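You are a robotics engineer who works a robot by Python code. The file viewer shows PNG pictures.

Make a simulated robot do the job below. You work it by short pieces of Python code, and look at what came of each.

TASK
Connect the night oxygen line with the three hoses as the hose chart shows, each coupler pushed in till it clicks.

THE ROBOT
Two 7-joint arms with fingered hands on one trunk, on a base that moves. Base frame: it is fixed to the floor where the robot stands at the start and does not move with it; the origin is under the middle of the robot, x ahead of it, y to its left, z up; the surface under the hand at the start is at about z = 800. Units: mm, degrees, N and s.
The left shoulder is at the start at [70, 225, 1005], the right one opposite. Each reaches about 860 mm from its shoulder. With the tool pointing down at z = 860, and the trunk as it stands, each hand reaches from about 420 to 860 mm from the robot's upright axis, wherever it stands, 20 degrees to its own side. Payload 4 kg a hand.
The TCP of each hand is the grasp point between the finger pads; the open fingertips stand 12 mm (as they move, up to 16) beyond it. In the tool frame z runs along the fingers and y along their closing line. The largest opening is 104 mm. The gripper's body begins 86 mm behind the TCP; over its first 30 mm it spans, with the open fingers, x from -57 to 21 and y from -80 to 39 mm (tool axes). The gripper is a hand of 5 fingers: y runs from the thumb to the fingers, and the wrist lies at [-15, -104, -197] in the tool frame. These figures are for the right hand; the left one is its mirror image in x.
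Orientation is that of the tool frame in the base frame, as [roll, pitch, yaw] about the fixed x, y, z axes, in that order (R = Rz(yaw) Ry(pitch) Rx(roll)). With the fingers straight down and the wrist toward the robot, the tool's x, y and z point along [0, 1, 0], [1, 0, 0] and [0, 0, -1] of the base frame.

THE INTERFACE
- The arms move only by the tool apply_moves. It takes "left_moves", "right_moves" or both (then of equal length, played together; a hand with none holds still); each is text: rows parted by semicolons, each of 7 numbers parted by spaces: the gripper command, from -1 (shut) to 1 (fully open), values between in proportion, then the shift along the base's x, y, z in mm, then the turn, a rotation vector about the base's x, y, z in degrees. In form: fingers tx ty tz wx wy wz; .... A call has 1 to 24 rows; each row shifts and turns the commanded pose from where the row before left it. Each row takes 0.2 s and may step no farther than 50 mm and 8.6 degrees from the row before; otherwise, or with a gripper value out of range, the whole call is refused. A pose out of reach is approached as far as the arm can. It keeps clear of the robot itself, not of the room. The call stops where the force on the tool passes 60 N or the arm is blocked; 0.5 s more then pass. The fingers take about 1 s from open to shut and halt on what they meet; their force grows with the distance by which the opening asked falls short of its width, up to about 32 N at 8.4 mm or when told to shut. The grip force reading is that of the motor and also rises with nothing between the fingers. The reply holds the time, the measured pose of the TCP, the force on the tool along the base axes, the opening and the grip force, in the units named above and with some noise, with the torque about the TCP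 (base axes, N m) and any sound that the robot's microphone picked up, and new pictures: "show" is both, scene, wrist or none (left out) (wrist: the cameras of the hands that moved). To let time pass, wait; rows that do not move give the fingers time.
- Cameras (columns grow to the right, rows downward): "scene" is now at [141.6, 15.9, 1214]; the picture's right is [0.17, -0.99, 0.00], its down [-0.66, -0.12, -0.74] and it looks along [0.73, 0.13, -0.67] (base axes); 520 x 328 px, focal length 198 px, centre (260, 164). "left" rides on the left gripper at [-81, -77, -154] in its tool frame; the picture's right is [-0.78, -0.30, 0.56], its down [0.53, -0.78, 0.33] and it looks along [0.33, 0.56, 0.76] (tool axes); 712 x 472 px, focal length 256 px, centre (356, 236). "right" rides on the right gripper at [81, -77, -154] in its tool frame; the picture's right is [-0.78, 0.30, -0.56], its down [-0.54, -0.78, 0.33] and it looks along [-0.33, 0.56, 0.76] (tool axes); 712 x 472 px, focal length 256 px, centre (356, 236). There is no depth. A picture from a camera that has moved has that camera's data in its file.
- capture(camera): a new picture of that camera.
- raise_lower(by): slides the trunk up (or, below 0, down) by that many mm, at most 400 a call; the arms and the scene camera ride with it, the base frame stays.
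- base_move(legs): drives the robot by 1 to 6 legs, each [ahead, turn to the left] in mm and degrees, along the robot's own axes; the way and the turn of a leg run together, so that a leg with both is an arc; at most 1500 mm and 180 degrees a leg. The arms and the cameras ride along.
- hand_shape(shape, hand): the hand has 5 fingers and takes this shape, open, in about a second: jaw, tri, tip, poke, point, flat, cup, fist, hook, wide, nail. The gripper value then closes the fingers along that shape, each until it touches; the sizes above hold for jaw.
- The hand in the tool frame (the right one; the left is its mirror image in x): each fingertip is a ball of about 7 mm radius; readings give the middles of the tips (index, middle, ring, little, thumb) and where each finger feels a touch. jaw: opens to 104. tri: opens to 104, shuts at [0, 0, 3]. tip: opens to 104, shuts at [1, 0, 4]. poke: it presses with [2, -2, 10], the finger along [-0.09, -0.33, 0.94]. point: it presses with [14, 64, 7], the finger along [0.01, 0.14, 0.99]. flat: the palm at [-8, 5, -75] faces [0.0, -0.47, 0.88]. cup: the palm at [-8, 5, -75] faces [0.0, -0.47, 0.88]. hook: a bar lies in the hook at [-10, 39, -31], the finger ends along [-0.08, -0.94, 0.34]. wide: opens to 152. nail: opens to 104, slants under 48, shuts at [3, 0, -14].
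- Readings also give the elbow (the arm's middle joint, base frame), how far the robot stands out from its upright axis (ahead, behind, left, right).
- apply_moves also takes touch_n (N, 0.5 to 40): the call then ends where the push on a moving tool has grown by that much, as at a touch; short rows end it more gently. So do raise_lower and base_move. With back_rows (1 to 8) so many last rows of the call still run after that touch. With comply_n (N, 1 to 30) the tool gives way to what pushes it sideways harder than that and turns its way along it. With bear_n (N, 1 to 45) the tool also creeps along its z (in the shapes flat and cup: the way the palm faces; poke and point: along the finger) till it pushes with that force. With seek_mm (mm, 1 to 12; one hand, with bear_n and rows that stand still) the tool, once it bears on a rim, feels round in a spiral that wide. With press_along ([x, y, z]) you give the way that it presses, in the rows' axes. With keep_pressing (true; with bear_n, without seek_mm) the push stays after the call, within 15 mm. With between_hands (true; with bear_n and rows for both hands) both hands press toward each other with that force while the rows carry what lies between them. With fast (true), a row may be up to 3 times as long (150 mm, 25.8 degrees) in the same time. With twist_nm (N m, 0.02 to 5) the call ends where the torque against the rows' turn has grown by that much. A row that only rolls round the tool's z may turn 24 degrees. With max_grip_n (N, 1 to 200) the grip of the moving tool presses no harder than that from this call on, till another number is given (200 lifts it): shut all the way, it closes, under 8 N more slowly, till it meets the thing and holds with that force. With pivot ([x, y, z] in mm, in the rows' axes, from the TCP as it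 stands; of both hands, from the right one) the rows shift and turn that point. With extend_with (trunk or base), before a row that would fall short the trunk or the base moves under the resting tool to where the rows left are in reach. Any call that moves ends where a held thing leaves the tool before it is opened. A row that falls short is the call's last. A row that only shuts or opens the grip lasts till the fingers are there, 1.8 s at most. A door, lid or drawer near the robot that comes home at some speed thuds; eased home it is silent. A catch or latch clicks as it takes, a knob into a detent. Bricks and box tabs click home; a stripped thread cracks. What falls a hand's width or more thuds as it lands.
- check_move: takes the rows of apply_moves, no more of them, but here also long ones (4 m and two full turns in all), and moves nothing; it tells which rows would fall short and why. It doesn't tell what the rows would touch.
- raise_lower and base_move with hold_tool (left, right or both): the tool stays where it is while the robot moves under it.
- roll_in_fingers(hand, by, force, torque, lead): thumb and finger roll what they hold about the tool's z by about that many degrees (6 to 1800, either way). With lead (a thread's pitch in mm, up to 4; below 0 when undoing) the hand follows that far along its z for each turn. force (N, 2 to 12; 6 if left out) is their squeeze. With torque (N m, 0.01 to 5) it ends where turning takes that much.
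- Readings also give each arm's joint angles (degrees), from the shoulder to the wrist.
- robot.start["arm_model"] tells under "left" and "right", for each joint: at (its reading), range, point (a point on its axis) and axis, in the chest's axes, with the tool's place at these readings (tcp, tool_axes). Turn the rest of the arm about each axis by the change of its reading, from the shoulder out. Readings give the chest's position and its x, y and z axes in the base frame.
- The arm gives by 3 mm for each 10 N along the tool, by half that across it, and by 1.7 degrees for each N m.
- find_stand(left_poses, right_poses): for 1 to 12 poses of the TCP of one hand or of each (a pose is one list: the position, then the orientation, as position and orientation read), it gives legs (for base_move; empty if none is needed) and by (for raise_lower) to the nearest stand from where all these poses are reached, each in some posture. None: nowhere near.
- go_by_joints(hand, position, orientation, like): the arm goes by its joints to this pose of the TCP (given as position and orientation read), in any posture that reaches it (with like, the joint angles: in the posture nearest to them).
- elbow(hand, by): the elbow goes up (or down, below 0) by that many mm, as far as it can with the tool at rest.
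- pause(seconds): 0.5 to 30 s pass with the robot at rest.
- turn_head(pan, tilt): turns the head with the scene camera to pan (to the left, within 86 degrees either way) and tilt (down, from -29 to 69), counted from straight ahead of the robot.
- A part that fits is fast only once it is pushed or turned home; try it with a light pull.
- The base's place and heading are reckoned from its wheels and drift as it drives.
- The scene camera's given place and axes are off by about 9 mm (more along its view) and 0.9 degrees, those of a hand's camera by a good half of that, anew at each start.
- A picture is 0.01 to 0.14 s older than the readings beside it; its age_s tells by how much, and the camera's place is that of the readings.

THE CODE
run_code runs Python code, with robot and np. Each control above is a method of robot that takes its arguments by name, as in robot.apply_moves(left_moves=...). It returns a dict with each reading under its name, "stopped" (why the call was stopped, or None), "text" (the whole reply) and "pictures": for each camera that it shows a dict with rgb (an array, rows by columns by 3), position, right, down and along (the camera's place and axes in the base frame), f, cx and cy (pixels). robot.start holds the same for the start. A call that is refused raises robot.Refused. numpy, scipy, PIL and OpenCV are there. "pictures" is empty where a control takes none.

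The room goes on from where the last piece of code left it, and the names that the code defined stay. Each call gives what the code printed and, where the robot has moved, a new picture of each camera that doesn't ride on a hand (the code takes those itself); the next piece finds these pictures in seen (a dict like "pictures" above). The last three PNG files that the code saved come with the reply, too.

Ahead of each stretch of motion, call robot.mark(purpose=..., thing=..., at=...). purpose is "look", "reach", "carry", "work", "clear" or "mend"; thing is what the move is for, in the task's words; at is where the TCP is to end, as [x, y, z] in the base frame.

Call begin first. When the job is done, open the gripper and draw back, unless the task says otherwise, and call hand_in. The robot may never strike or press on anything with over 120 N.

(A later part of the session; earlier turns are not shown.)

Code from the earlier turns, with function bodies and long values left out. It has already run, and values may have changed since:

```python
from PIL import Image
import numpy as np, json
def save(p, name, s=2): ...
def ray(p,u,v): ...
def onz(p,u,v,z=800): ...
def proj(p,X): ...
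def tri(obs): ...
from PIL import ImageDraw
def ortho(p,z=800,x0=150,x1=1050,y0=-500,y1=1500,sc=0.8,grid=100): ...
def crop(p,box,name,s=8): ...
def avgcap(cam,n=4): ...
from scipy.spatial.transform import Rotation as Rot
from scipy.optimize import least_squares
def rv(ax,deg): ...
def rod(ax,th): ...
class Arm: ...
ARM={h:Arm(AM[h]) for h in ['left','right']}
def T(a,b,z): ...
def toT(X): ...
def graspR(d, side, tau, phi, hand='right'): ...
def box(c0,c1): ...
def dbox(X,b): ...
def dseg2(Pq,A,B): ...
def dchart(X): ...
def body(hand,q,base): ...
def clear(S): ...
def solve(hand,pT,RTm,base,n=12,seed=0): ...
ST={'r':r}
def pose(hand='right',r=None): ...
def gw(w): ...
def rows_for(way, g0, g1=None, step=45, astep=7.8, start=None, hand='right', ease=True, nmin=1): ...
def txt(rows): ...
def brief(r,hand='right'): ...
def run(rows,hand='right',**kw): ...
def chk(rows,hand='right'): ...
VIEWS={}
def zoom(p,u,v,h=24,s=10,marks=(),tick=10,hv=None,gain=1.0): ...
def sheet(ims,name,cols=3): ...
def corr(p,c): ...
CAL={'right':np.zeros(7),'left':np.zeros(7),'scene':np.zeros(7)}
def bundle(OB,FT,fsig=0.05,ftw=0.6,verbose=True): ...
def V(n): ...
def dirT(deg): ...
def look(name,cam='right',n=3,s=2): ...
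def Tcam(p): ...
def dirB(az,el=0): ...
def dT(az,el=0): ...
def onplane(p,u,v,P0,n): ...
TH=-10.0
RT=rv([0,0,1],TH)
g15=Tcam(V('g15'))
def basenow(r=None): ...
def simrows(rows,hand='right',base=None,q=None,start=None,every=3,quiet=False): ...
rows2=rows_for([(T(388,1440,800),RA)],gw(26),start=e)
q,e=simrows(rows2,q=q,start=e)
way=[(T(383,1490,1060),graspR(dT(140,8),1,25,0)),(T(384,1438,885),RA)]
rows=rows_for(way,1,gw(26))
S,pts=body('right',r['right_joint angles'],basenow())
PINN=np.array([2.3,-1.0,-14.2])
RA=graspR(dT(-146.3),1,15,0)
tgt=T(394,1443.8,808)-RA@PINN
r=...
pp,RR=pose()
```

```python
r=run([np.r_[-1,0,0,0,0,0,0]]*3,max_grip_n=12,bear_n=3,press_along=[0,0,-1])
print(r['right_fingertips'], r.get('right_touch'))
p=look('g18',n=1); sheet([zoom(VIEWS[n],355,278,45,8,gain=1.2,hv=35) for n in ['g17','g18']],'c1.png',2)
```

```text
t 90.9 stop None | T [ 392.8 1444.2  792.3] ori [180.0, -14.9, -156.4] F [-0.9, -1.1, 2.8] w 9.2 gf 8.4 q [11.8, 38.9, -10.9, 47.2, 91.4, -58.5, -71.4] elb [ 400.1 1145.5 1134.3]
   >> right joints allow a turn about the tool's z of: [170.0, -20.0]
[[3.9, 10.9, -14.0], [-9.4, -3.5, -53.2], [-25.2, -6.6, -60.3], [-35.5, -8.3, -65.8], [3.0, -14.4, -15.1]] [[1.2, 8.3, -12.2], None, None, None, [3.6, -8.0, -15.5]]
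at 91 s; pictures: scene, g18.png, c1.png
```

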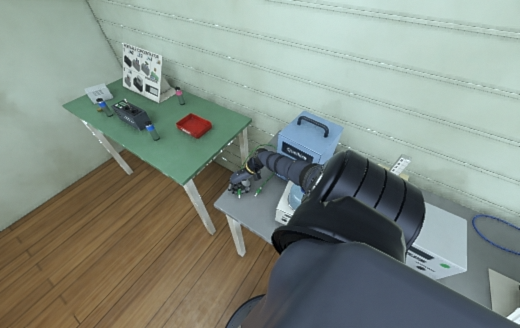

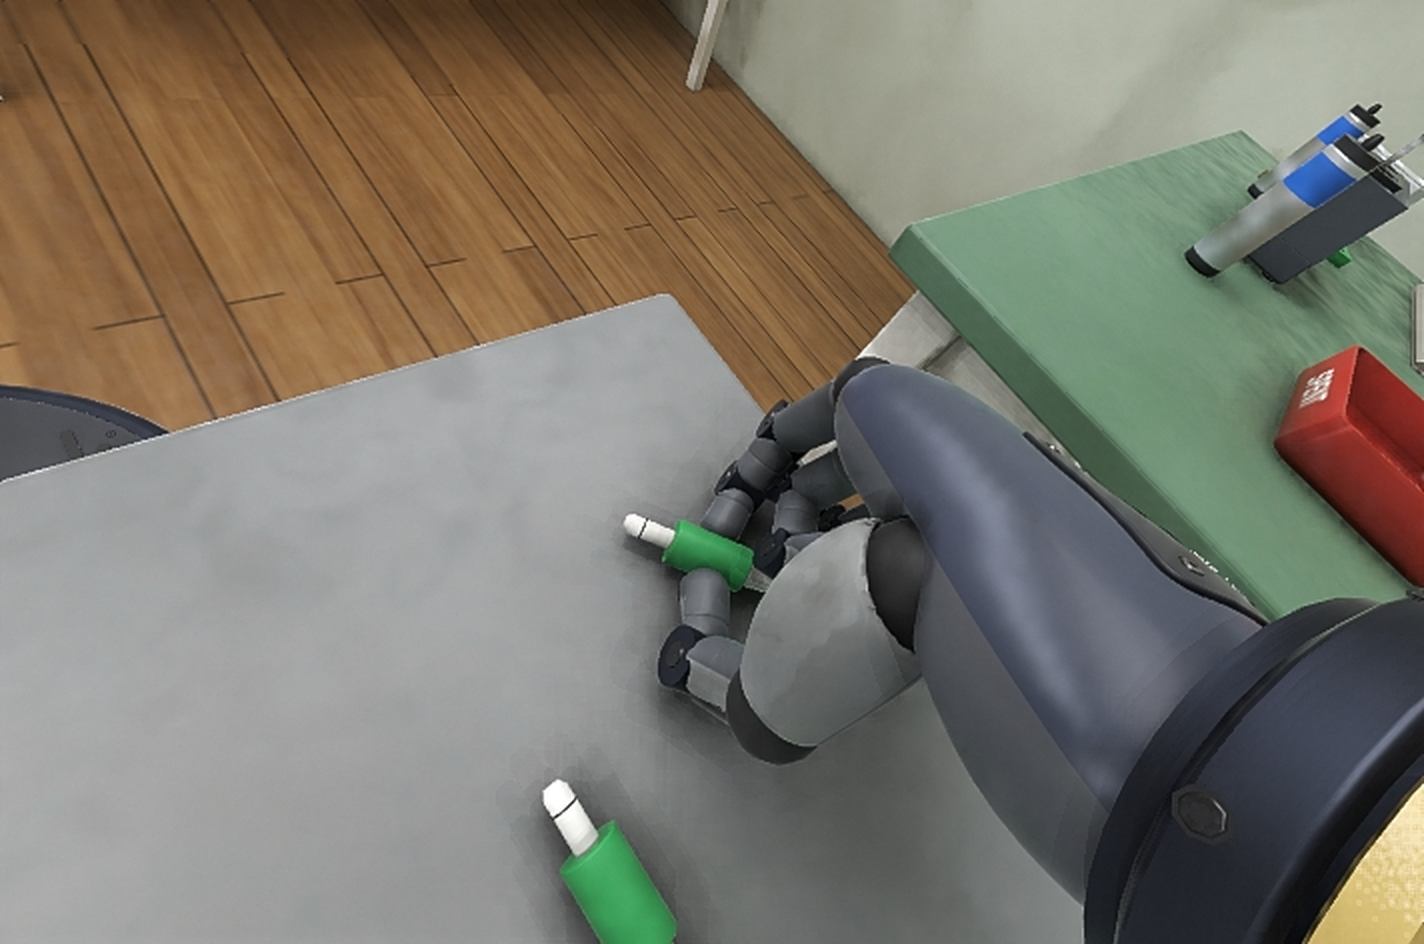

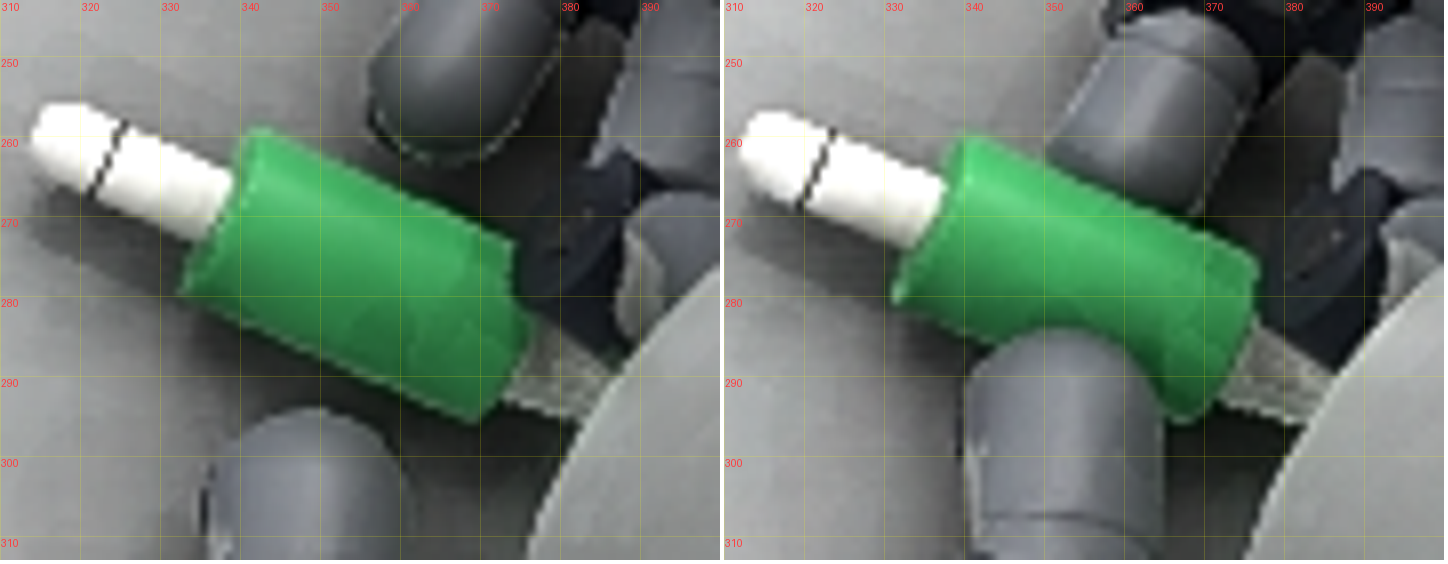

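```python
from scipy.optimize import minimize
def toolcam(cam='right'):
    # camera in the tool frame, calibrated
    p=V('g17'); pp,RR=VIEWS['g17']['tool']
    return p
# nominal camera in tool frame, averaged over views
def cam_in_tool(names):
    o=[];C=[]
    for n in names:
        p=VIEWS[n]; pp,RR=p['tool']; o.append(RR.T@(p['position']-pp)); C.append(RR.T@np.c_[p['right'],p['down'],p['along']])
    return np.mean(o,0),np.mean(C,0),np.std(o,0)
o_,C_,sd=cam_in_tool(['g0','g1','g3','g4','g5','g6','g7','g8','g9','g10','g14','g16','g17']); print(o_,sd,np.round(C_,3).tolist())
TC=corr(dict(position=o_,right=C_[:,0],down=C_[:,1],along=C_[:,2],f=255.6,cx=356.,cy=236.),CAL['right'])
def projN(p,X):
    q=X-p['position']; w=q@p['along']; return np.stack([p['cx']+p['f']*(q@p['right'])/w,p['cy']+p['f']*(q@p['down'])/w],-1)
def circ(c,d,r,n=48):
    e1=np.cross(d,[0.3,1,0.2]);e1/=np.linalg.norm(e1);e2=np.cross(d,e1);t=np.linspace(0,2*np.pi,n,endpoint=False)
    return c+r*(np.cos(t)[:,None]*e1+np.sin(t)[:,None]*e2)
from scipy.spatial import ConvexHull
def sdf(uv,G):
    h=ConvexHull(uv); return (G@h.equations[:,:2].T+h.equations[:,2]).max(-1)
SL,SR,NL,NR=26.0,7.5,16.0,3.5
def colmask(rgb,col):
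    f=rgb.astype(float); Rr,Gg,Bb=f[...,0],f[...,1],f[...,2]
    s={'green':(Gg-(Rr+Bb)/2)/(Gg+15),'yellow':((Rr+Gg)/2-Bb)/((Rr+Gg)/2+15),'blue':(Bb-(Rr+Gg)/2)/(Bb+15)}[col]
    return s
def dvec(tau,yaw):
    t,y=np.radians([tau,yaw]); return np.array([np.cos(t)*np.cos(y),np.sin(y),np.sin(t)*np.cos(y)])
def drawc(p,F,d,cam=None,box=(355,278,48,36),s=10,gain=1.1):
    cam=cam or TC
    im=zoom(p,box[0],box[1],box[2],s,hv=box[3],gain=gain); dr=ImageDraw.Draw(im); u0=box[0]-box[2];v0=box[1]-box[3]
    for c,r in [(F,SR),(F-SL*d,SR),(F+(NL-6)*d,NR),(F+NL*d,2.0)]:
        uv=(projN(cam,circ(c,d,r))-[u0,v0])*s; dr.line([tuple(x) for x in np.r_[uv,uv[:1]]],fill=(255,0,255),width=1)
    return im
# known pose on the table, g17
pp,RR=VIEWS['g17']['tool']; g=V('g17')
Ft=RR.T@(T(382,1437,807.6)-pp); dt=RR.T@dT(-147.5)
print(Ft,dt); drawc(VIEWS['g17'],Ft,dt).save('c1.png')
m=colmask(VIEWS['g18']['rgb'],'green'); Image.fromarray(np.clip(m[242:314,307:403]*500,0,255).astype(np.uint8)).resize((960,720),Image.NEAREST).save('c2.png')
Rin=graspR(dT(-4.6),1,15,0)
for nm,mid in [('ccw',[-100,-50]),('cw',[140,65])]:
    way=[(T(393,1440,830),graspR(dT(-146),1,15,0)),(T(385,1400,880),graspR(dT(mid[0]),1,15,0)),(T(390,1360,885),graspR(dT(mid[1]),1,15,0)),(T(420,1330,870),Rin)]
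    rows=rows_for(way,-1); print(nm); chk(rows); q,e=simrows(rows,every=4)
    simrows(rows_for([(T(562,1316,827),Rin)],-1,start=e),q=q,start=e,every=5)
```

```text
[  81.2  -77.2 -154.4] [0.7 0.9 0.7] [[-0.776, -0.535, -0.334], [0.296, -0.777, 0.556], [-0.557, 0.333, 0.761]]
[ 16.2  -0.2 -11.2] [1.  0.  0.3]
ccw
20 rows: every row is in reach
right fingertips at the last pose, as now bent (base frame): [[642.0, 1225.0, 884.0], [623.0, 1246.0, 919.0], [607.0, 1253.0, 921.0], [596.0, 1257.0, 924.0], [647.0, 1250.0, 885.0]]
3 [ 389.3 1422.5  864.4] q [ 12.  47. -14.  59.  93. -74. -76.] err 0.000 elb [ 432. 1137. 1162.] conc 28
7 [ 385.4 1395.2  881. ] q [ 20.  47. -23.  57.  89. -91. -96.] err 0.000 elb [ 432. 1168. 1173.] conc 54
11 [ 388.4 1370.2  884.6] q [  25.   47.  -33.   60.   82. -102. -115.] err 0.000 elb [ 428. 1185. 1179.] conc 71
15 [ 397.2 1347.2  882.1] q [  26.   49.  -43.   69.   73. -107. -133.] err 0.000 elb [ 433. 1184. 1184.] hum 71
19 [ 420. 1330.  870.] q [  25.   52.  -51.   78.   62. -105. -150.] err 0.000 elb [ 446. 1173. 1193.] hum 42
worst (25, 'conc', 2)
4 [ 562. 1316.  827.] q [  41.   55.  -84.   49.   79.  -83. -172.] err 0.000 elb [ 453. 1208. 1230.] conc -3
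worst (-3, 'conc', 4)
cw
30 rows: every row is in reach
right fingertips at the last pose, as now bent (base frame): [[630.0, 1248.0, 897.0], [603.0, 1250.0, 931.0], [586.0, 1244.0, 933.0], [575.0, 1240.0, 936.0], [617.0, 1269.0, 897.0]]
3 [ 391.3 1428.   855.9] q [ -9.  48.  -5.  79.  84. -42. -33.] err 0.000 elb [ 441. 1056. 1160.] conc 46
7 [ 386.3 1411.5  875.1] q [-23.  40.   6.  98.  40. -38.  25.] err 0.000 elb [ 413.  992. 1144.] cap 46
11 [ 385.4 1395.3  881. ] q [-21.  16.  16. 108.   4. -54.  50.] err 0.000 elb [ 295.  972. 1082.] bottle 70
15 [ 387.2 1378.6  883.8] q [-14.  -3.  21. 110. -24. -67.  69.] err 0.000 elb [ 191. 1004. 1058.] hum 63
19 [ 389.6 1362.2  885. ] q [ -4. -13.  26. 106. -46. -79.  90.] err 0.000 elb [ 129. 1061. 1059.] hum 42
23 [ 396.9 1347.4  882.3] q [  8. -16.  34.  96. -58. -92. 111.] err 0.000 elb [ 114. 1127. 1069.] hum 38
27 [ 412.8 1334.6  874.1] q [  20.  -13.   46.   83.  -60. -103.  132.] err 0.000 elb [ 136. 1192. 1083.] hum 44
29 [ 420. 1330.  870.] q [  25.  -10.   51.   78.  -60. -107.  141.] err 0.000 elb [ 152. 1214. 1090.] hum 42
worst (28, 'conc', 1)
4 [ 562. 1316.  827.] q [ 29.  12.  57.  49. -54. -94. 143.] err 0.000 elb [ 281. 1232. 1109.] conc -3
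worst (-3, 'conc', 4)
at 91 s; pictures: scene, c1.png, c2.png
```

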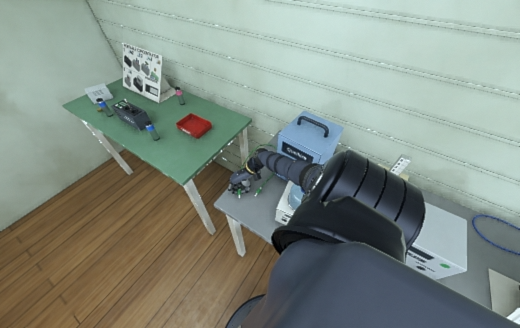

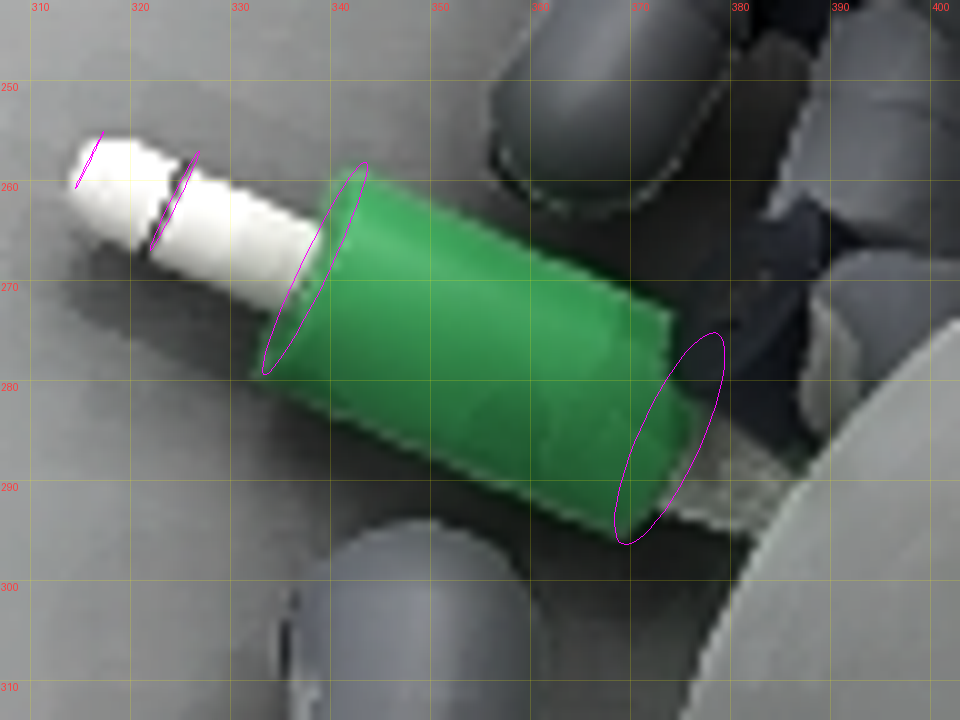

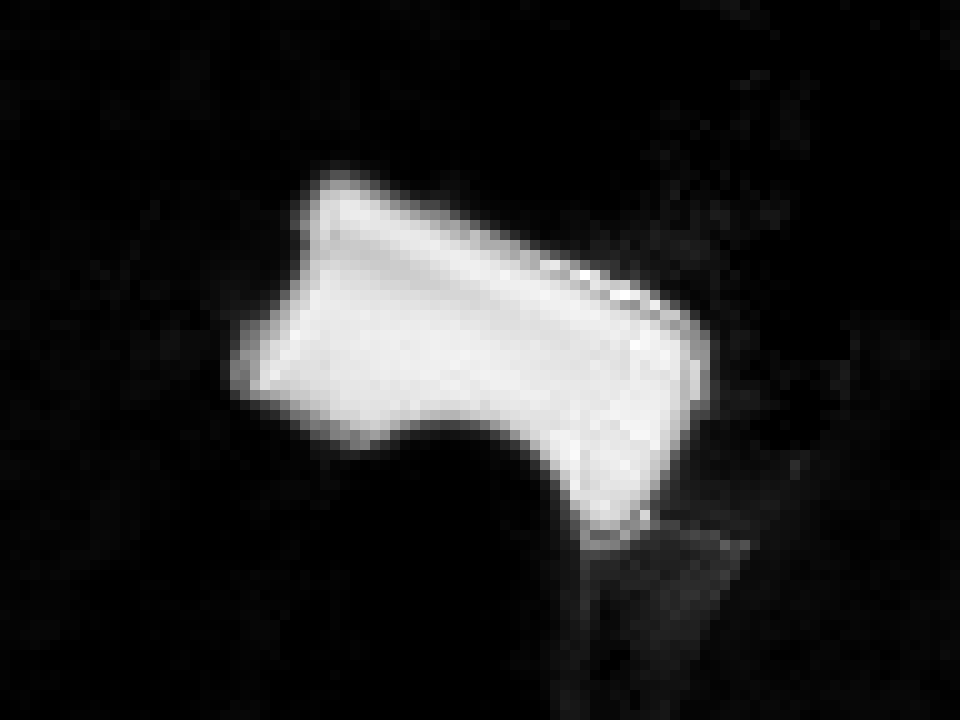

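```python
def fitc(p,col,x0=None,pin=None,box=(355,278,48,36),verbose=True,excl=(),pinsd=0.8):
    u0,v0=box[0]-box[2],box[1]-box[3]
    m=colmask(p['rgb'],col)[v0:v0+2*box[3],u0:u0+2*box[2]]
    uu,vv=np.meshgrid(np.arange(u0,u0+2*box[2])+0.5,np.arange(v0,v0+2*box[3])+0.5); G=np.stack([uu,vv],-1)
    x0=np.array(x0 if x0 is not None else [16.2,-0.2,-11.2,15,0],float)
    def geom(x): 
        d=dvec(x[3],x[4]); F=x[:3]
        s=sdf(projN(TC,np.r_[circ(F,d,SR,32),circ(F-SL*d,d,SR,32)]),G)
        n=sdf(projN(TC,np.r_[circ(F,d,NR,24),circ(F+NL*d,d,NR,24)]),G)
        return s,n
    x=x0.copy()
    for it,(band,soft) in enumerate([(8,1.5),(4,0.7),(2.5,0.5)]):
        s,n=geom(x); top=np.percentile(m[(s<-3)],60); mm=np.clip(m/top,0,1)
        W=(np.abs(s)<band)&((n>1.5)|(it==0))
        for (eu,ev,er) in excl: W&=np.hypot(uu-eu,vv-ev)>er
        def res(x):
            s,n=geom(x); mod=1/(1+np.exp(np.clip(s/soft,-30,30)))
            if it==0: mod=mod*(1/(1+np.exp(np.clip(-n/soft,-30,30))))
            out=(mod-mm)[W]/0.35
            d=dvec(x[3],x[4]); pr=[]
            if pin is not None:
                off=(x[:3]-pin); off=off-d*(off@d); e=np.cross(d,[0,1,0]); pr=[off@e/pinsd*2, x[4]/8]
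            return np.r_[out,pr]
        sol=least_squares(res,x,loss='cauchy',f_scale=1.0,diff_step=None,x_scale=[1,1,1,3,3],max_nfev=40); x=sol.x
    d=dvec(x[3],x[4])
    if verbose: print('F',x[:3],'tau %.1f yaw %.1f'%(x[3],x[4]),'tip',x[:3]+NL*d,'cost %.0f n %d'%(sol.cost,W.sum()))
    return x
THUMB=[(352,297,15)]
x17=fitc(VIEWS['g17'],'green',excl=[(382,274,10)])
x18=fitc(VIEWS['g18'],'green',excl=THUMB)
way=[(T(393,1442,812),graspR(dT(-146),1,15,0)),(T(385,1400,875),graspR(dT(-105),1,15,0)),(T(392,1360,882),graspR(dT(-52),1,15,0)),(T(425,1328,865),Rin)]
rows=[np.r_[-1,0,0,6,0,0,0]]; p0,R0=pose()
rows+=rows_for(way,-1,start=(p0+[0,0,6],R0))
robot.mark(purpose="carry", thing="green hose coupler", at=list(T(562,1316,827)))
r=run(rows); print(r['right_fingertips'], r.get('right_touch'))
p=look('g19',n=2)
x19=fitc(p,'green',x18,excl=THUMB)
sheet([drawc(VIEWS['g18'],x18[:3],dvec(*x18[3:]),s=8),drawc(p,x19[:3],dvec(*x19[3:]),s=8)],'c1.png',2)
```

```text
F [ 17.   -1.7 -12.4] tau 31.0 yaw 5.3 tip [30.6 -0.2 -4.2] cost 38 n 502
F [ 17.9  -2.3 -11.3] tau 20.4 yaw -1.4 tip [32.8 -2.7 -5.8] cost 29 n 445
t 95.6 stop None | T [ 425.1 1328.1  865.8] ori [-179.9, -15.2, -14.5] F [0.3, 0.9, -0.6] w 9.6 gf 5.2 q [23.2, 52.1, -50.0, 77.9, 61.0, -104.7, -150.7] elb [ 449.4 1167.6 1191.8]
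   >> right joints allow a turn about the tool's z of: [220.0, -40.0]
[[2.9, 10.7, -12.7], [-8.4, -2.9, -58.3], [-25.2, -4.3, -65.0], [-36.6, -5.8, -70.2], [3.0, -14.4, -15.1]] [[2.9, 6.0, -13.7], None, None, None, [3.1, -8.5, -14.9]]
F [14.5  1.6 -6.3] tau 5.7 yaw -2.1 tip [30.4  1.  -4.7] cost 21 n 410
at 96 s; pictures: scene, g19.png, c1.png
```

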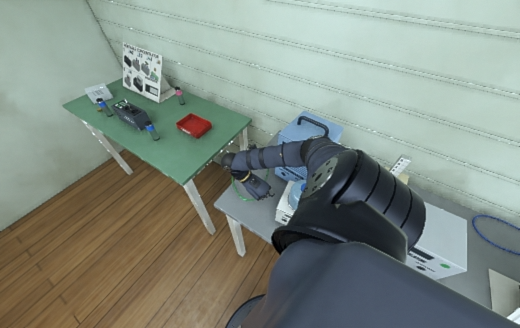

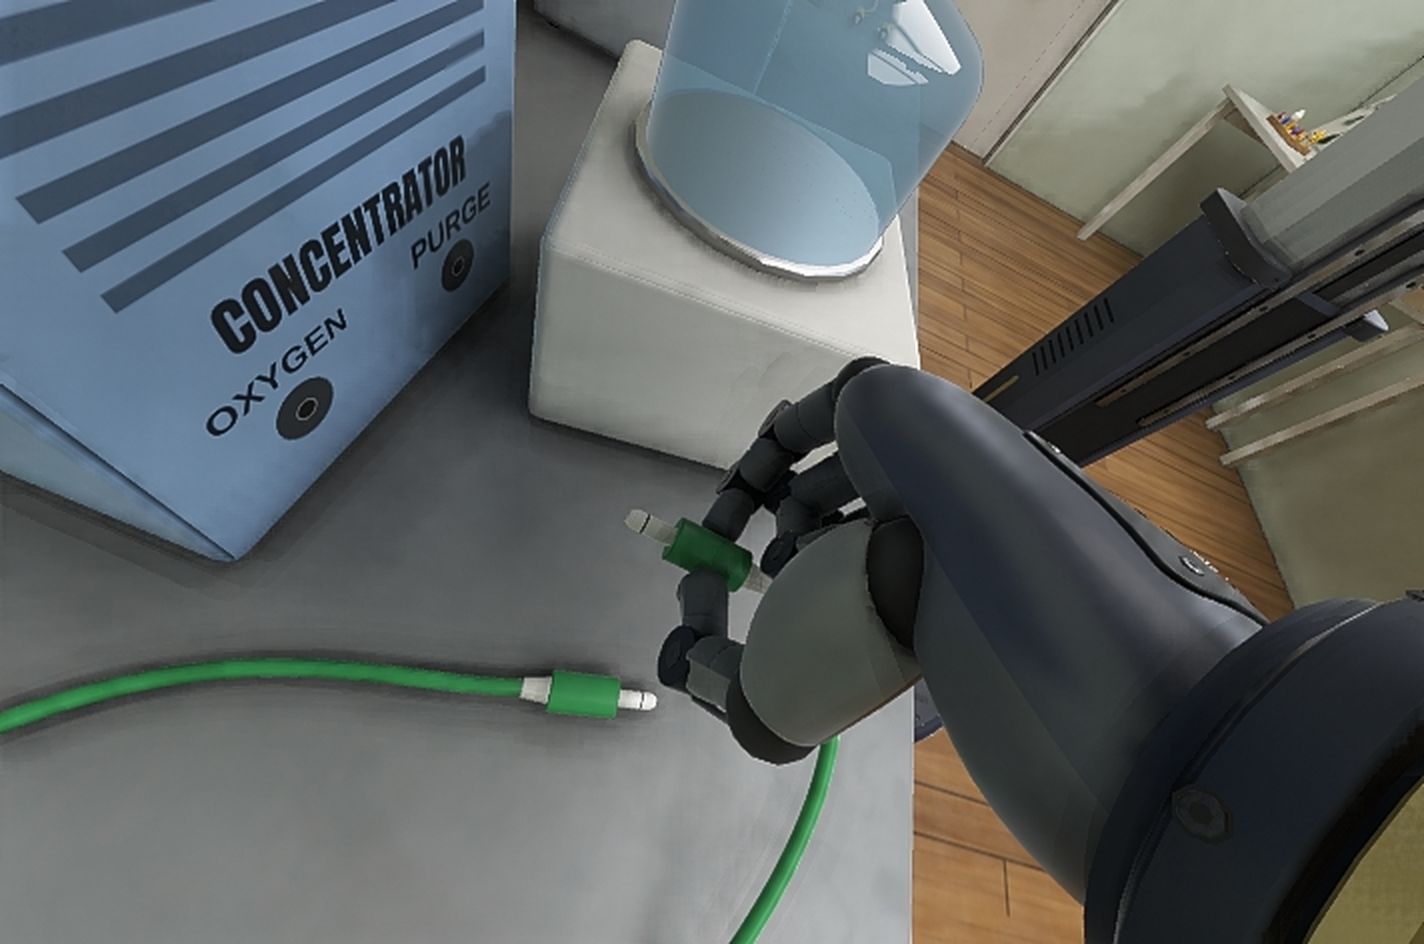

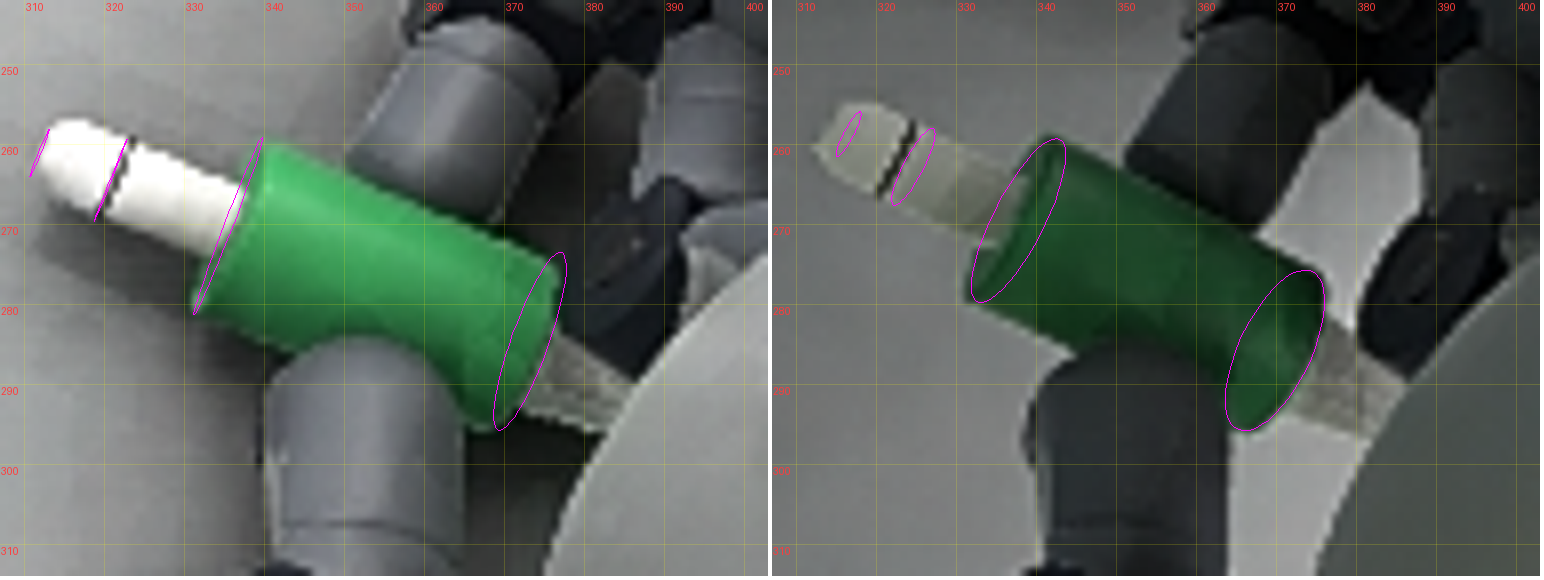

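```python
ps=[robot.capture(camera='right')['pictures']['right'] for i in range(6)]
print(np.array([toT(q['position']) for q in ps]))
p=look('g19',n=6)
sheet([zoom(p,152,204,24,10,gain=1.4),zoom(p,228,132,24,10,gain=1.4),zoom(p,118,270,24,10,gain=1.4),zoom(p,248,142,24,10,gain=1.4),zoom(p,275,195,24,10,gain=1.2),zoom(VIEWS['g15'],580,252,24,10,gain=1.4)],'c1.png',3)
```

```text
[[ 468.  1401.5 1036.2]
 [ 468.  1401.5 1036.2]
 [ 468.  1401.5 1036.2]
 [ 468.  1401.5 1036.2]
 [ 468.  1401.5 1036.2]
 [ 468.  1401.5 1036.2]]
at 96 s; pictures: g19.png, c1.png
```

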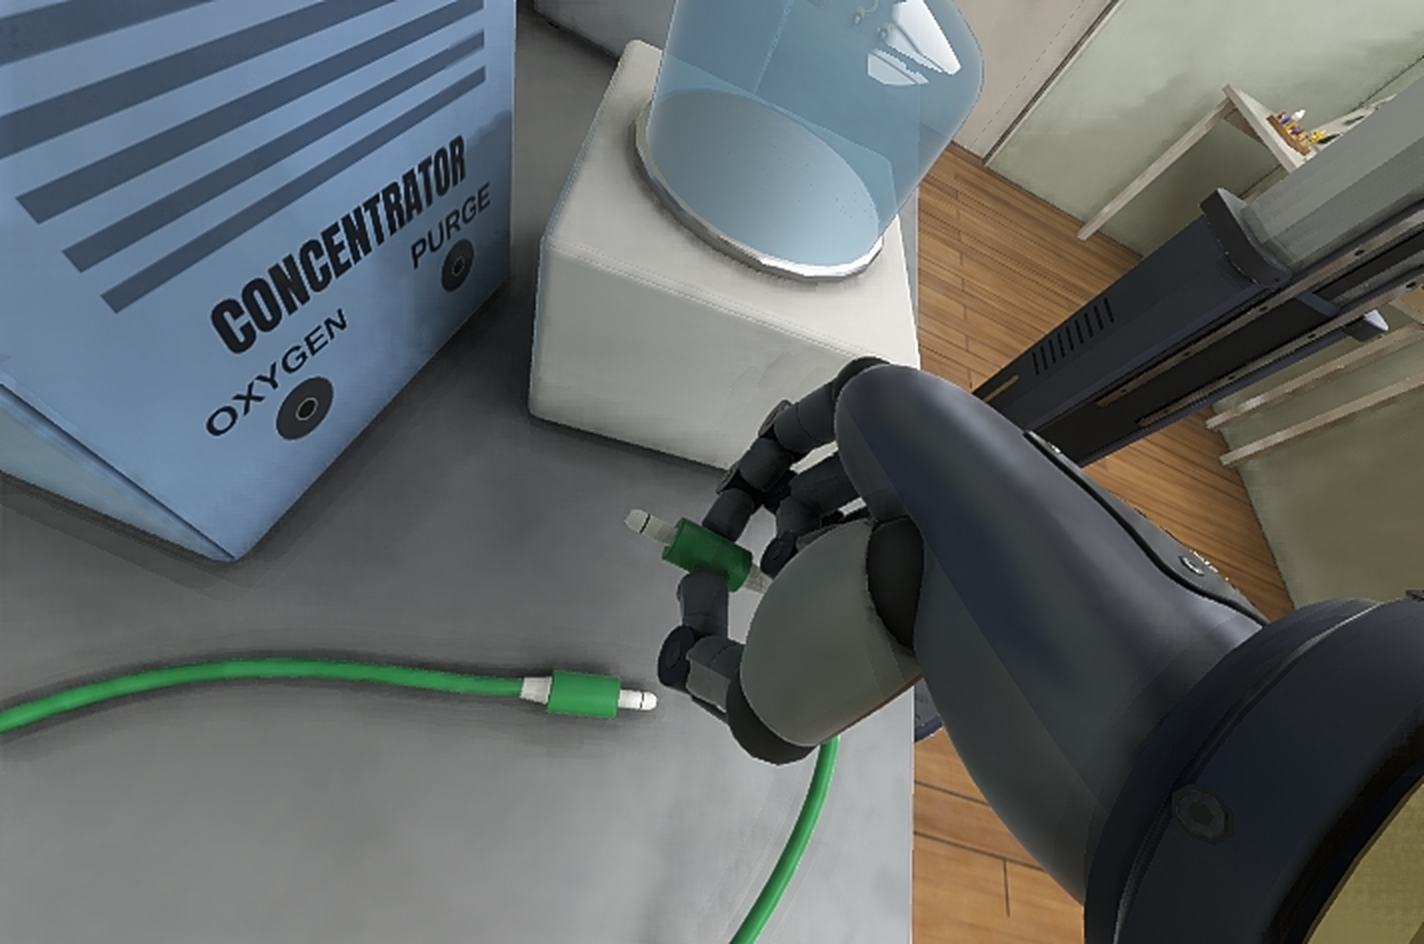

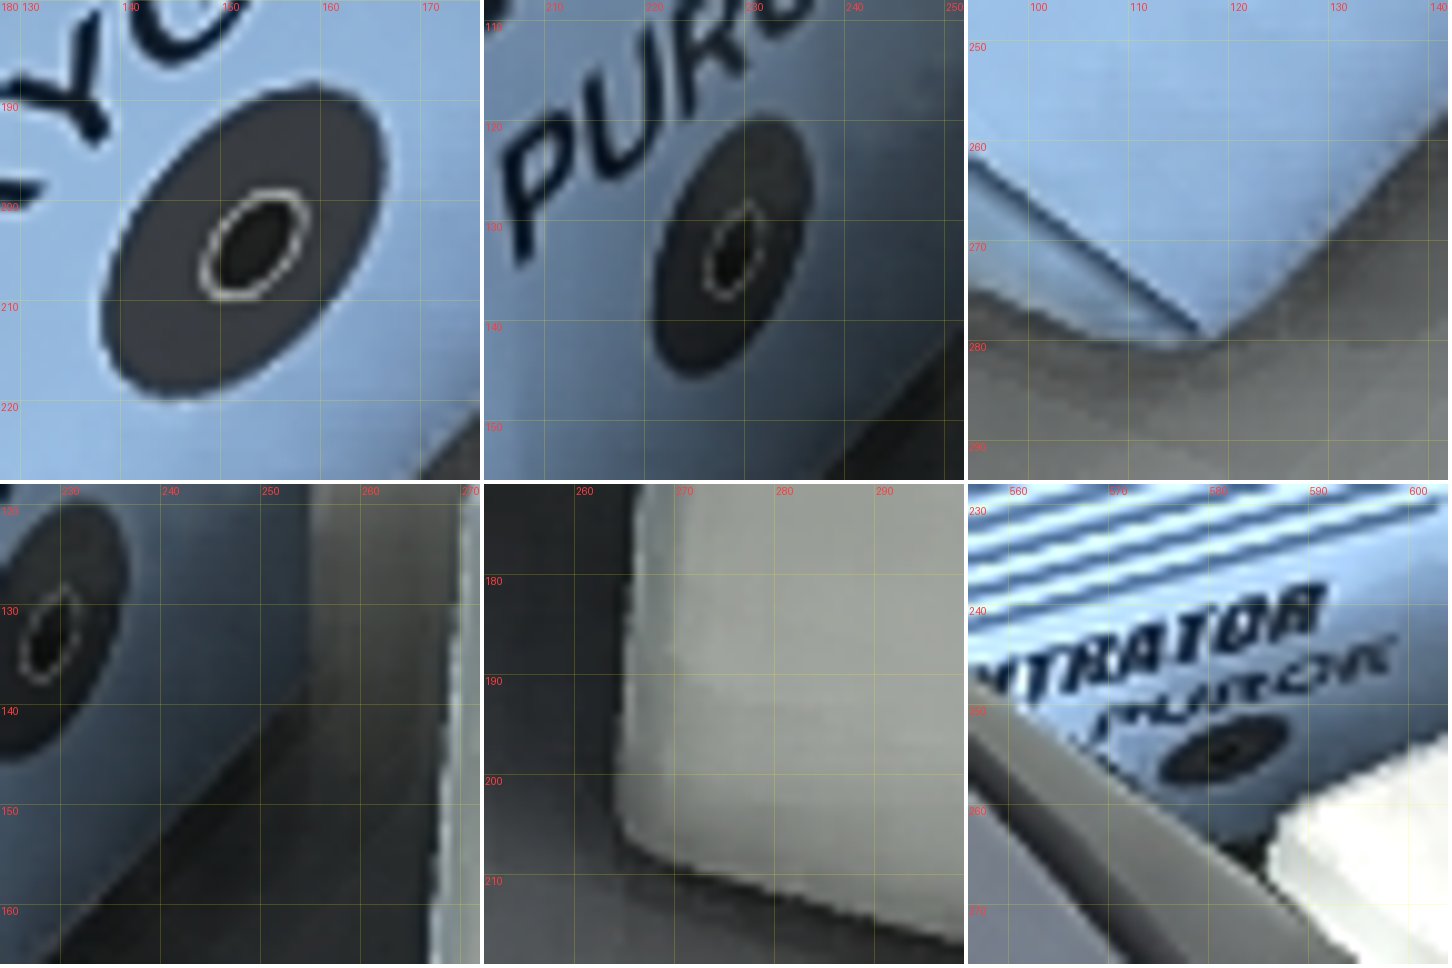

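```python
g=Tcam(V('g19'))
for uv in [(125,275),(140,258.5),(171,225.5),(232,163),(250,143.5)]: print(onz(g,*uv,800))
print('PURGE',tri([(g,228.8,132.9),(g15,581.7,254.7)]))
for z in (839,841,843): print(z,onz(g,153.3,204.3,z),onz(g,228.9,132.9,z))
print('humBL',onz(g,264.5,207,800),onz(g,360,234,800),onz(g,270,242/2,913))
```

```text
[ 576.8 1355.2  800. ]
[ 575.7 1340.3  800. ]
[ 572.6 1306.2  800. ]
[ 563.  1218.4  800. ]
[ 559.9 1182.9  800. ]
PURGE (array([ 563.1, 1220. ,  841.6]), [array([-0.4, -0.3]), array([0.1, 0.2])])
839 [ 572.5 1311.   839. ] [ 564.  1217.7  839. ]
841 [ 571.4 1311.9  841. ] [ 562.9 1219.6  841. ]
843 [ 570.2 1312.8  843. ] [ 561.8 1221.5  843. ]
humBL [ 512.9 1254.1  800. ] [ 410.3 1240.9  800. ] [ 510.5 1264.2  913. ]
at 96 s; pictures: none, as the robot has not moved
```

```python
sheet([zoom(VIEWS[n],344,275,38,10,hv=26,gain=gn,tick=5) for n,gn in [('g18',1.0),('g19',2.0)]],'c1.png',2)
def oring(p,u,v,rad=7):
    # darkness centroid of the O-ring line near (u,v)
    im=p['rgb'].astype(float).mean(-1); return im
def ontool(u,v,P0,n): return onplane(TC,u,v,P0,n)
up=np.array([np.sin(np.radians(15)),0,-np.cos(np.radians(15))])
for nm,uv in dict(tip=(310.8,260.7),oring=(321.3,264.1),front=(336.2,270.2),rear=(371.7,284.7)).items():
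    print(nm,ontool(*uv,up*14.8,up))
```

```text
tip [33.8 -3.  -6.3]
oring [27.1 -2.2 -8.1]
front [ 17.2  -1.7 -10.7]
rear [ -7.4  -0.6 -17.3]
at 96 s; pictures: c1.png
```

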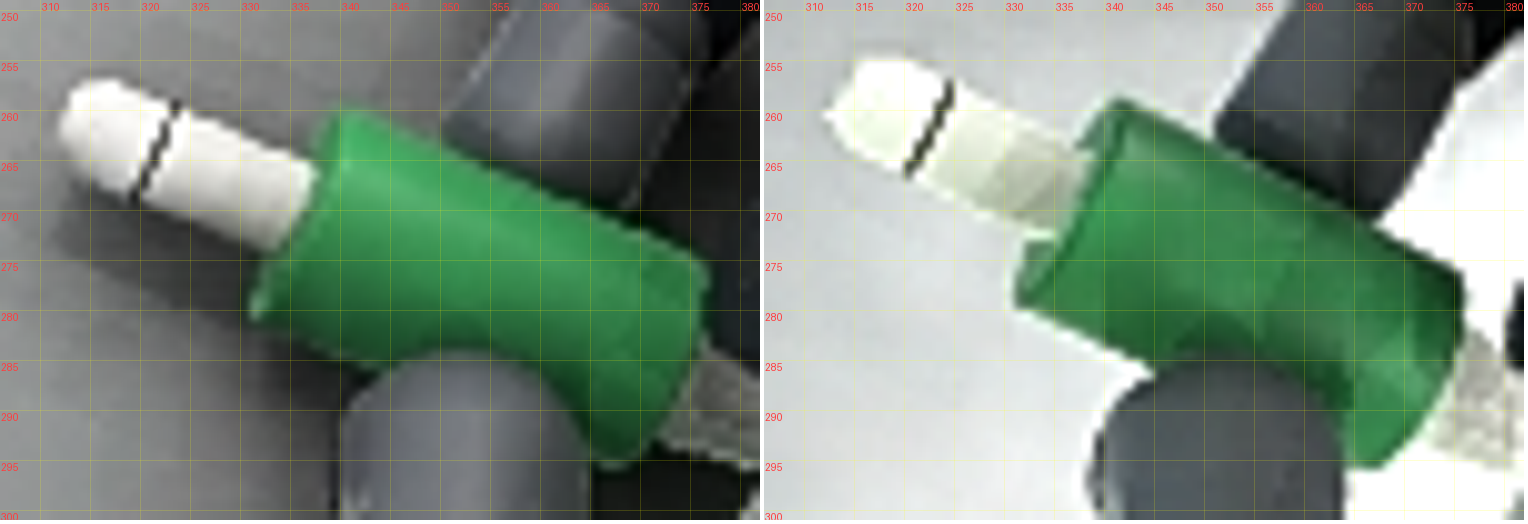

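```python
def align(dtool,n,phi=0,hand='right'):
    tau=np.degrees(np.arctan2(dtool[2],dtool[0])); R0=graspR(n,1,tau,phi)
    a_=R0@dtool; ax=np.cross(a_,n); s_=np.linalg.norm(ax)
    return (Rot.from_rotvec(ax/s_*np.arcsin(s_)).as_matrix() if s_>1e-9 else np.eye(3))@R0
piv=np.array([3,-1.2,-14.3]); dtool=dvec(10,-3.2); tipt=piv+31.9*dtool
print(tipt,projN(TC,np.array([tipt,tipt-6.8*dtool,tipt-16.9*dtool])))
port=T(571.7,1311.7,840.8); n=dT(-5.6)
Rin=align(dvec(12,-3.2),n,-6)
tgt=port-65*n-Rin@tipt
rows=rows_for([(tgt,Rin)],-1,step=22,astep=4); chk(rows); simrows(rows,every=9)
r=run(rows,max_grip_n=20); print(r['right_fingertips'], r.get('right_touch'))
p=look('g20',n=3); g=Tcam(V('g20'))
uv=proj(g,toT(port)); uv2=proj(g,[562.9,1219.6,841])
sheet([zoom(p,*uv,30,10,marks=[uv],gain=1.4,hv=26,tick=5),zoom(p,*uv2,30,10,marks=[uv2],gain=1.6,hv=26,tick=5),zoom(p,344,275,38,10,hv=26,gain=1.8,tick=5)],'c1.png',2)
```

```text
[34.4 -3.  -8.8] [[311.8 259.1]
 [321.7 263.5]
 [336.1 269.8]]
4 rows: every row is in reach
right fingertips at the last pose, as now bent (base frame): [[693.0, 1206.0, 839.0], [679.0, 1230.0, 879.0], [663.0, 1237.0, 882.0], [652.0, 1243.0, 884.0], [701.0, 1230.0, 838.0]]
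3 [ 475.  1318.3  825.3] q [  27.   47.  -51.   53.   62. -102. -166.] err 0.000 elb [ 424. 1192. 1177.] hum 34
worst (34, 'hum', 3)
t 96.8 stop None | T [ 474.5 1318.4  823.5] ori [173.9, -11.9, -17.7] F [-0.6, 0.1, 0.0] w 8.0 gf 8.5 q [27.0, 46.7, -50.9, 53.2, 61.8, -101.6, -166.2] elb [ 423.6 1193.4 1176.2]
   >> right joints allow a turn about the tool's z of: [360.0, -10.0]
[[4.1, 9.3, -12.9], [-9.4, -2.3, -58.2], [-25.2, -4.3, -65.0], [-36.5, -5.5, -71.1], [3.0, -14.4, -15.1]] [[4.3, 6.1, -13.3], None, None, None, [3.0, -9.1, -15.5]]
at 97 s; pictures: scene, g20.png, c1.png
```

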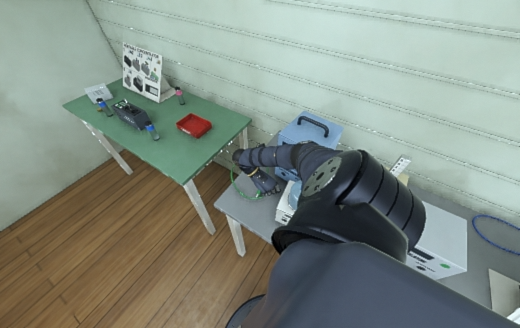

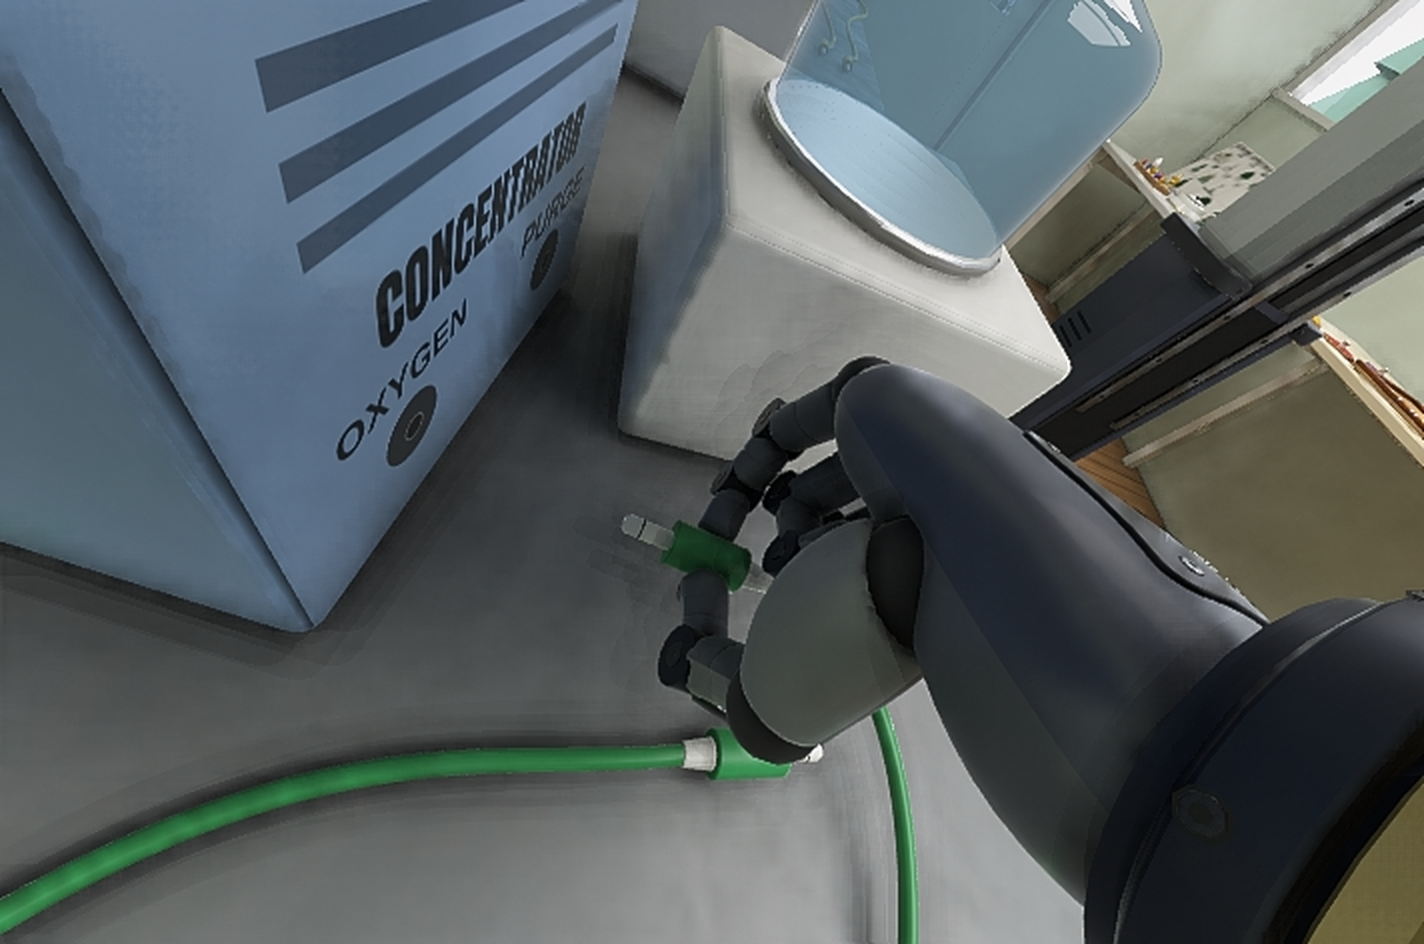

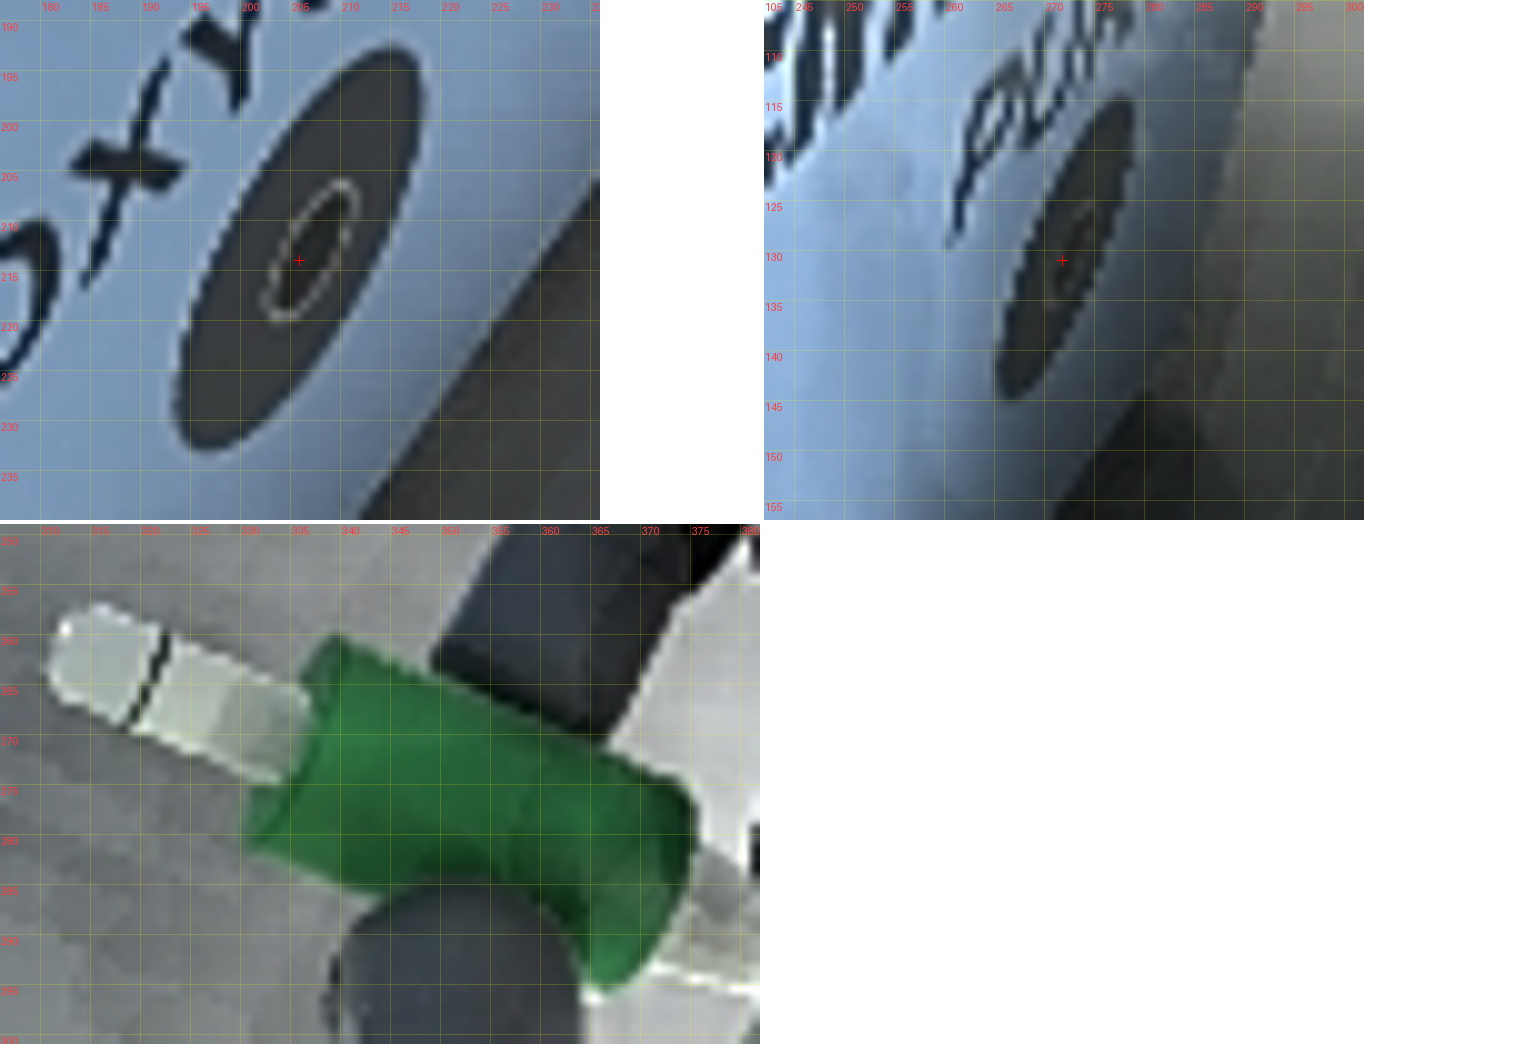

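```python
g19=Tcam(V('g19')); g20=Tcam(V('g20'))
print(tri([(g19,153.4,204.3),(g20,207.2,213.0)]),tri([(g19,228.9,132.9),(g20,272.5,130.0)]))
for z in (840,841,842): print(onz(g20,207.2,213,z))
def tip_from(oring_uv,pivot,dtool,L_or=25.0,L_tip=6.8):
    X=pivot+L_or*dtool; o,d=ray(TC,*oring_uv); X2=o+d*((X-o)@d); return X2+L_tip*dtool, X2-X
dtool=dvec(9.5,-7); tipt,e=tip_from((320.2,264.7),np.array([3.5,-1.8,-14]),dtool); print(tipt,e,projN(TC,tipt[None]))
port=T(571.3,1312.0,841.0)
Rin=align(dvec(11,-5),n,-6)
pre=port-6*n-Rin@tipt
rows=rows_for([(pre,Rin)],-1,step=18,astep=3); rows2=rows+[np.r_[-1,6*n,0,0,0]]*4
chk(rows2); q,e=simrows(rows2,every=2)
pe,Re=e; print('cam',toT(pe+Re@np.array([81,-77,-154])))
```

```text
(array([ 570.7, 1312.3,  842.6]), [array([-0.1, -0.5]), array([0.1, 0.6])]) (array([ 562.2, 1221. ,  842.9]), [array([-0.1, -0.4]), array([0.1, 0.5])])
[ 571.7 1310.3  840. ]
[ 571.4 1310.9  841. ]
[ 571.1 1311.5  842. ]
[35.  -4.8 -9.1] [ 0.4  0.9 -0.3] [[310.  260.9]]
9 rows: right hand would fall short: row 5, 7, 8, 9 (row 5: joint 7 at its end (1 is at the shoulder); short by 3.0 mm and 0.0 degrees; another posture of the arm reaches the last pose; with extend_with the robot looks for a place from which the rows are in reach)
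right fingertips at the last pose, as now bent (base frame): [[773.0, 1184.0, 841.0], [758.0, 1207.0, 882.0], [743.0, 1215.0, 884.0], [732.0, 1222.0, 887.0], [781.0, 1207.0, 840.0]]
1 [ 496.3 1316.1  824.3] q [  28.   47.  -51.   49.   62. -101. -170.] err 0.000 elb [ 425. 1195. 1180.] conc 21
3 [ 524.5 1313.1  825.4] q [  45.   51.  -91.   43.   89.  -88. -172.] err 0.004 elb [ 436. 1230. 1223.] conc 15
5 [ 538.2 1311.7  825.7] q [  45.   52.  -92.   44.   90.  -87. -172.] err 0.026 elb [ 441. 1228. 1227.] conc 10
7 [ 550.1 1310.5  825.7] q [  45.   53.  -93.   44.   90.  -86. -172.] err 0.046 elb [ 445. 1225. 1230.] conc 6
8 [ 556.1 1309.9  825.7] q [  45.   53.  -93.   44.   90.  -86. -172.] err 0.056 elb [ 446. 1223. 1232.] conc 3
worst (3, 'conc', 8)
cam [ 621.2 1393.3  983.8]
at 97 s; pictures: scene
```

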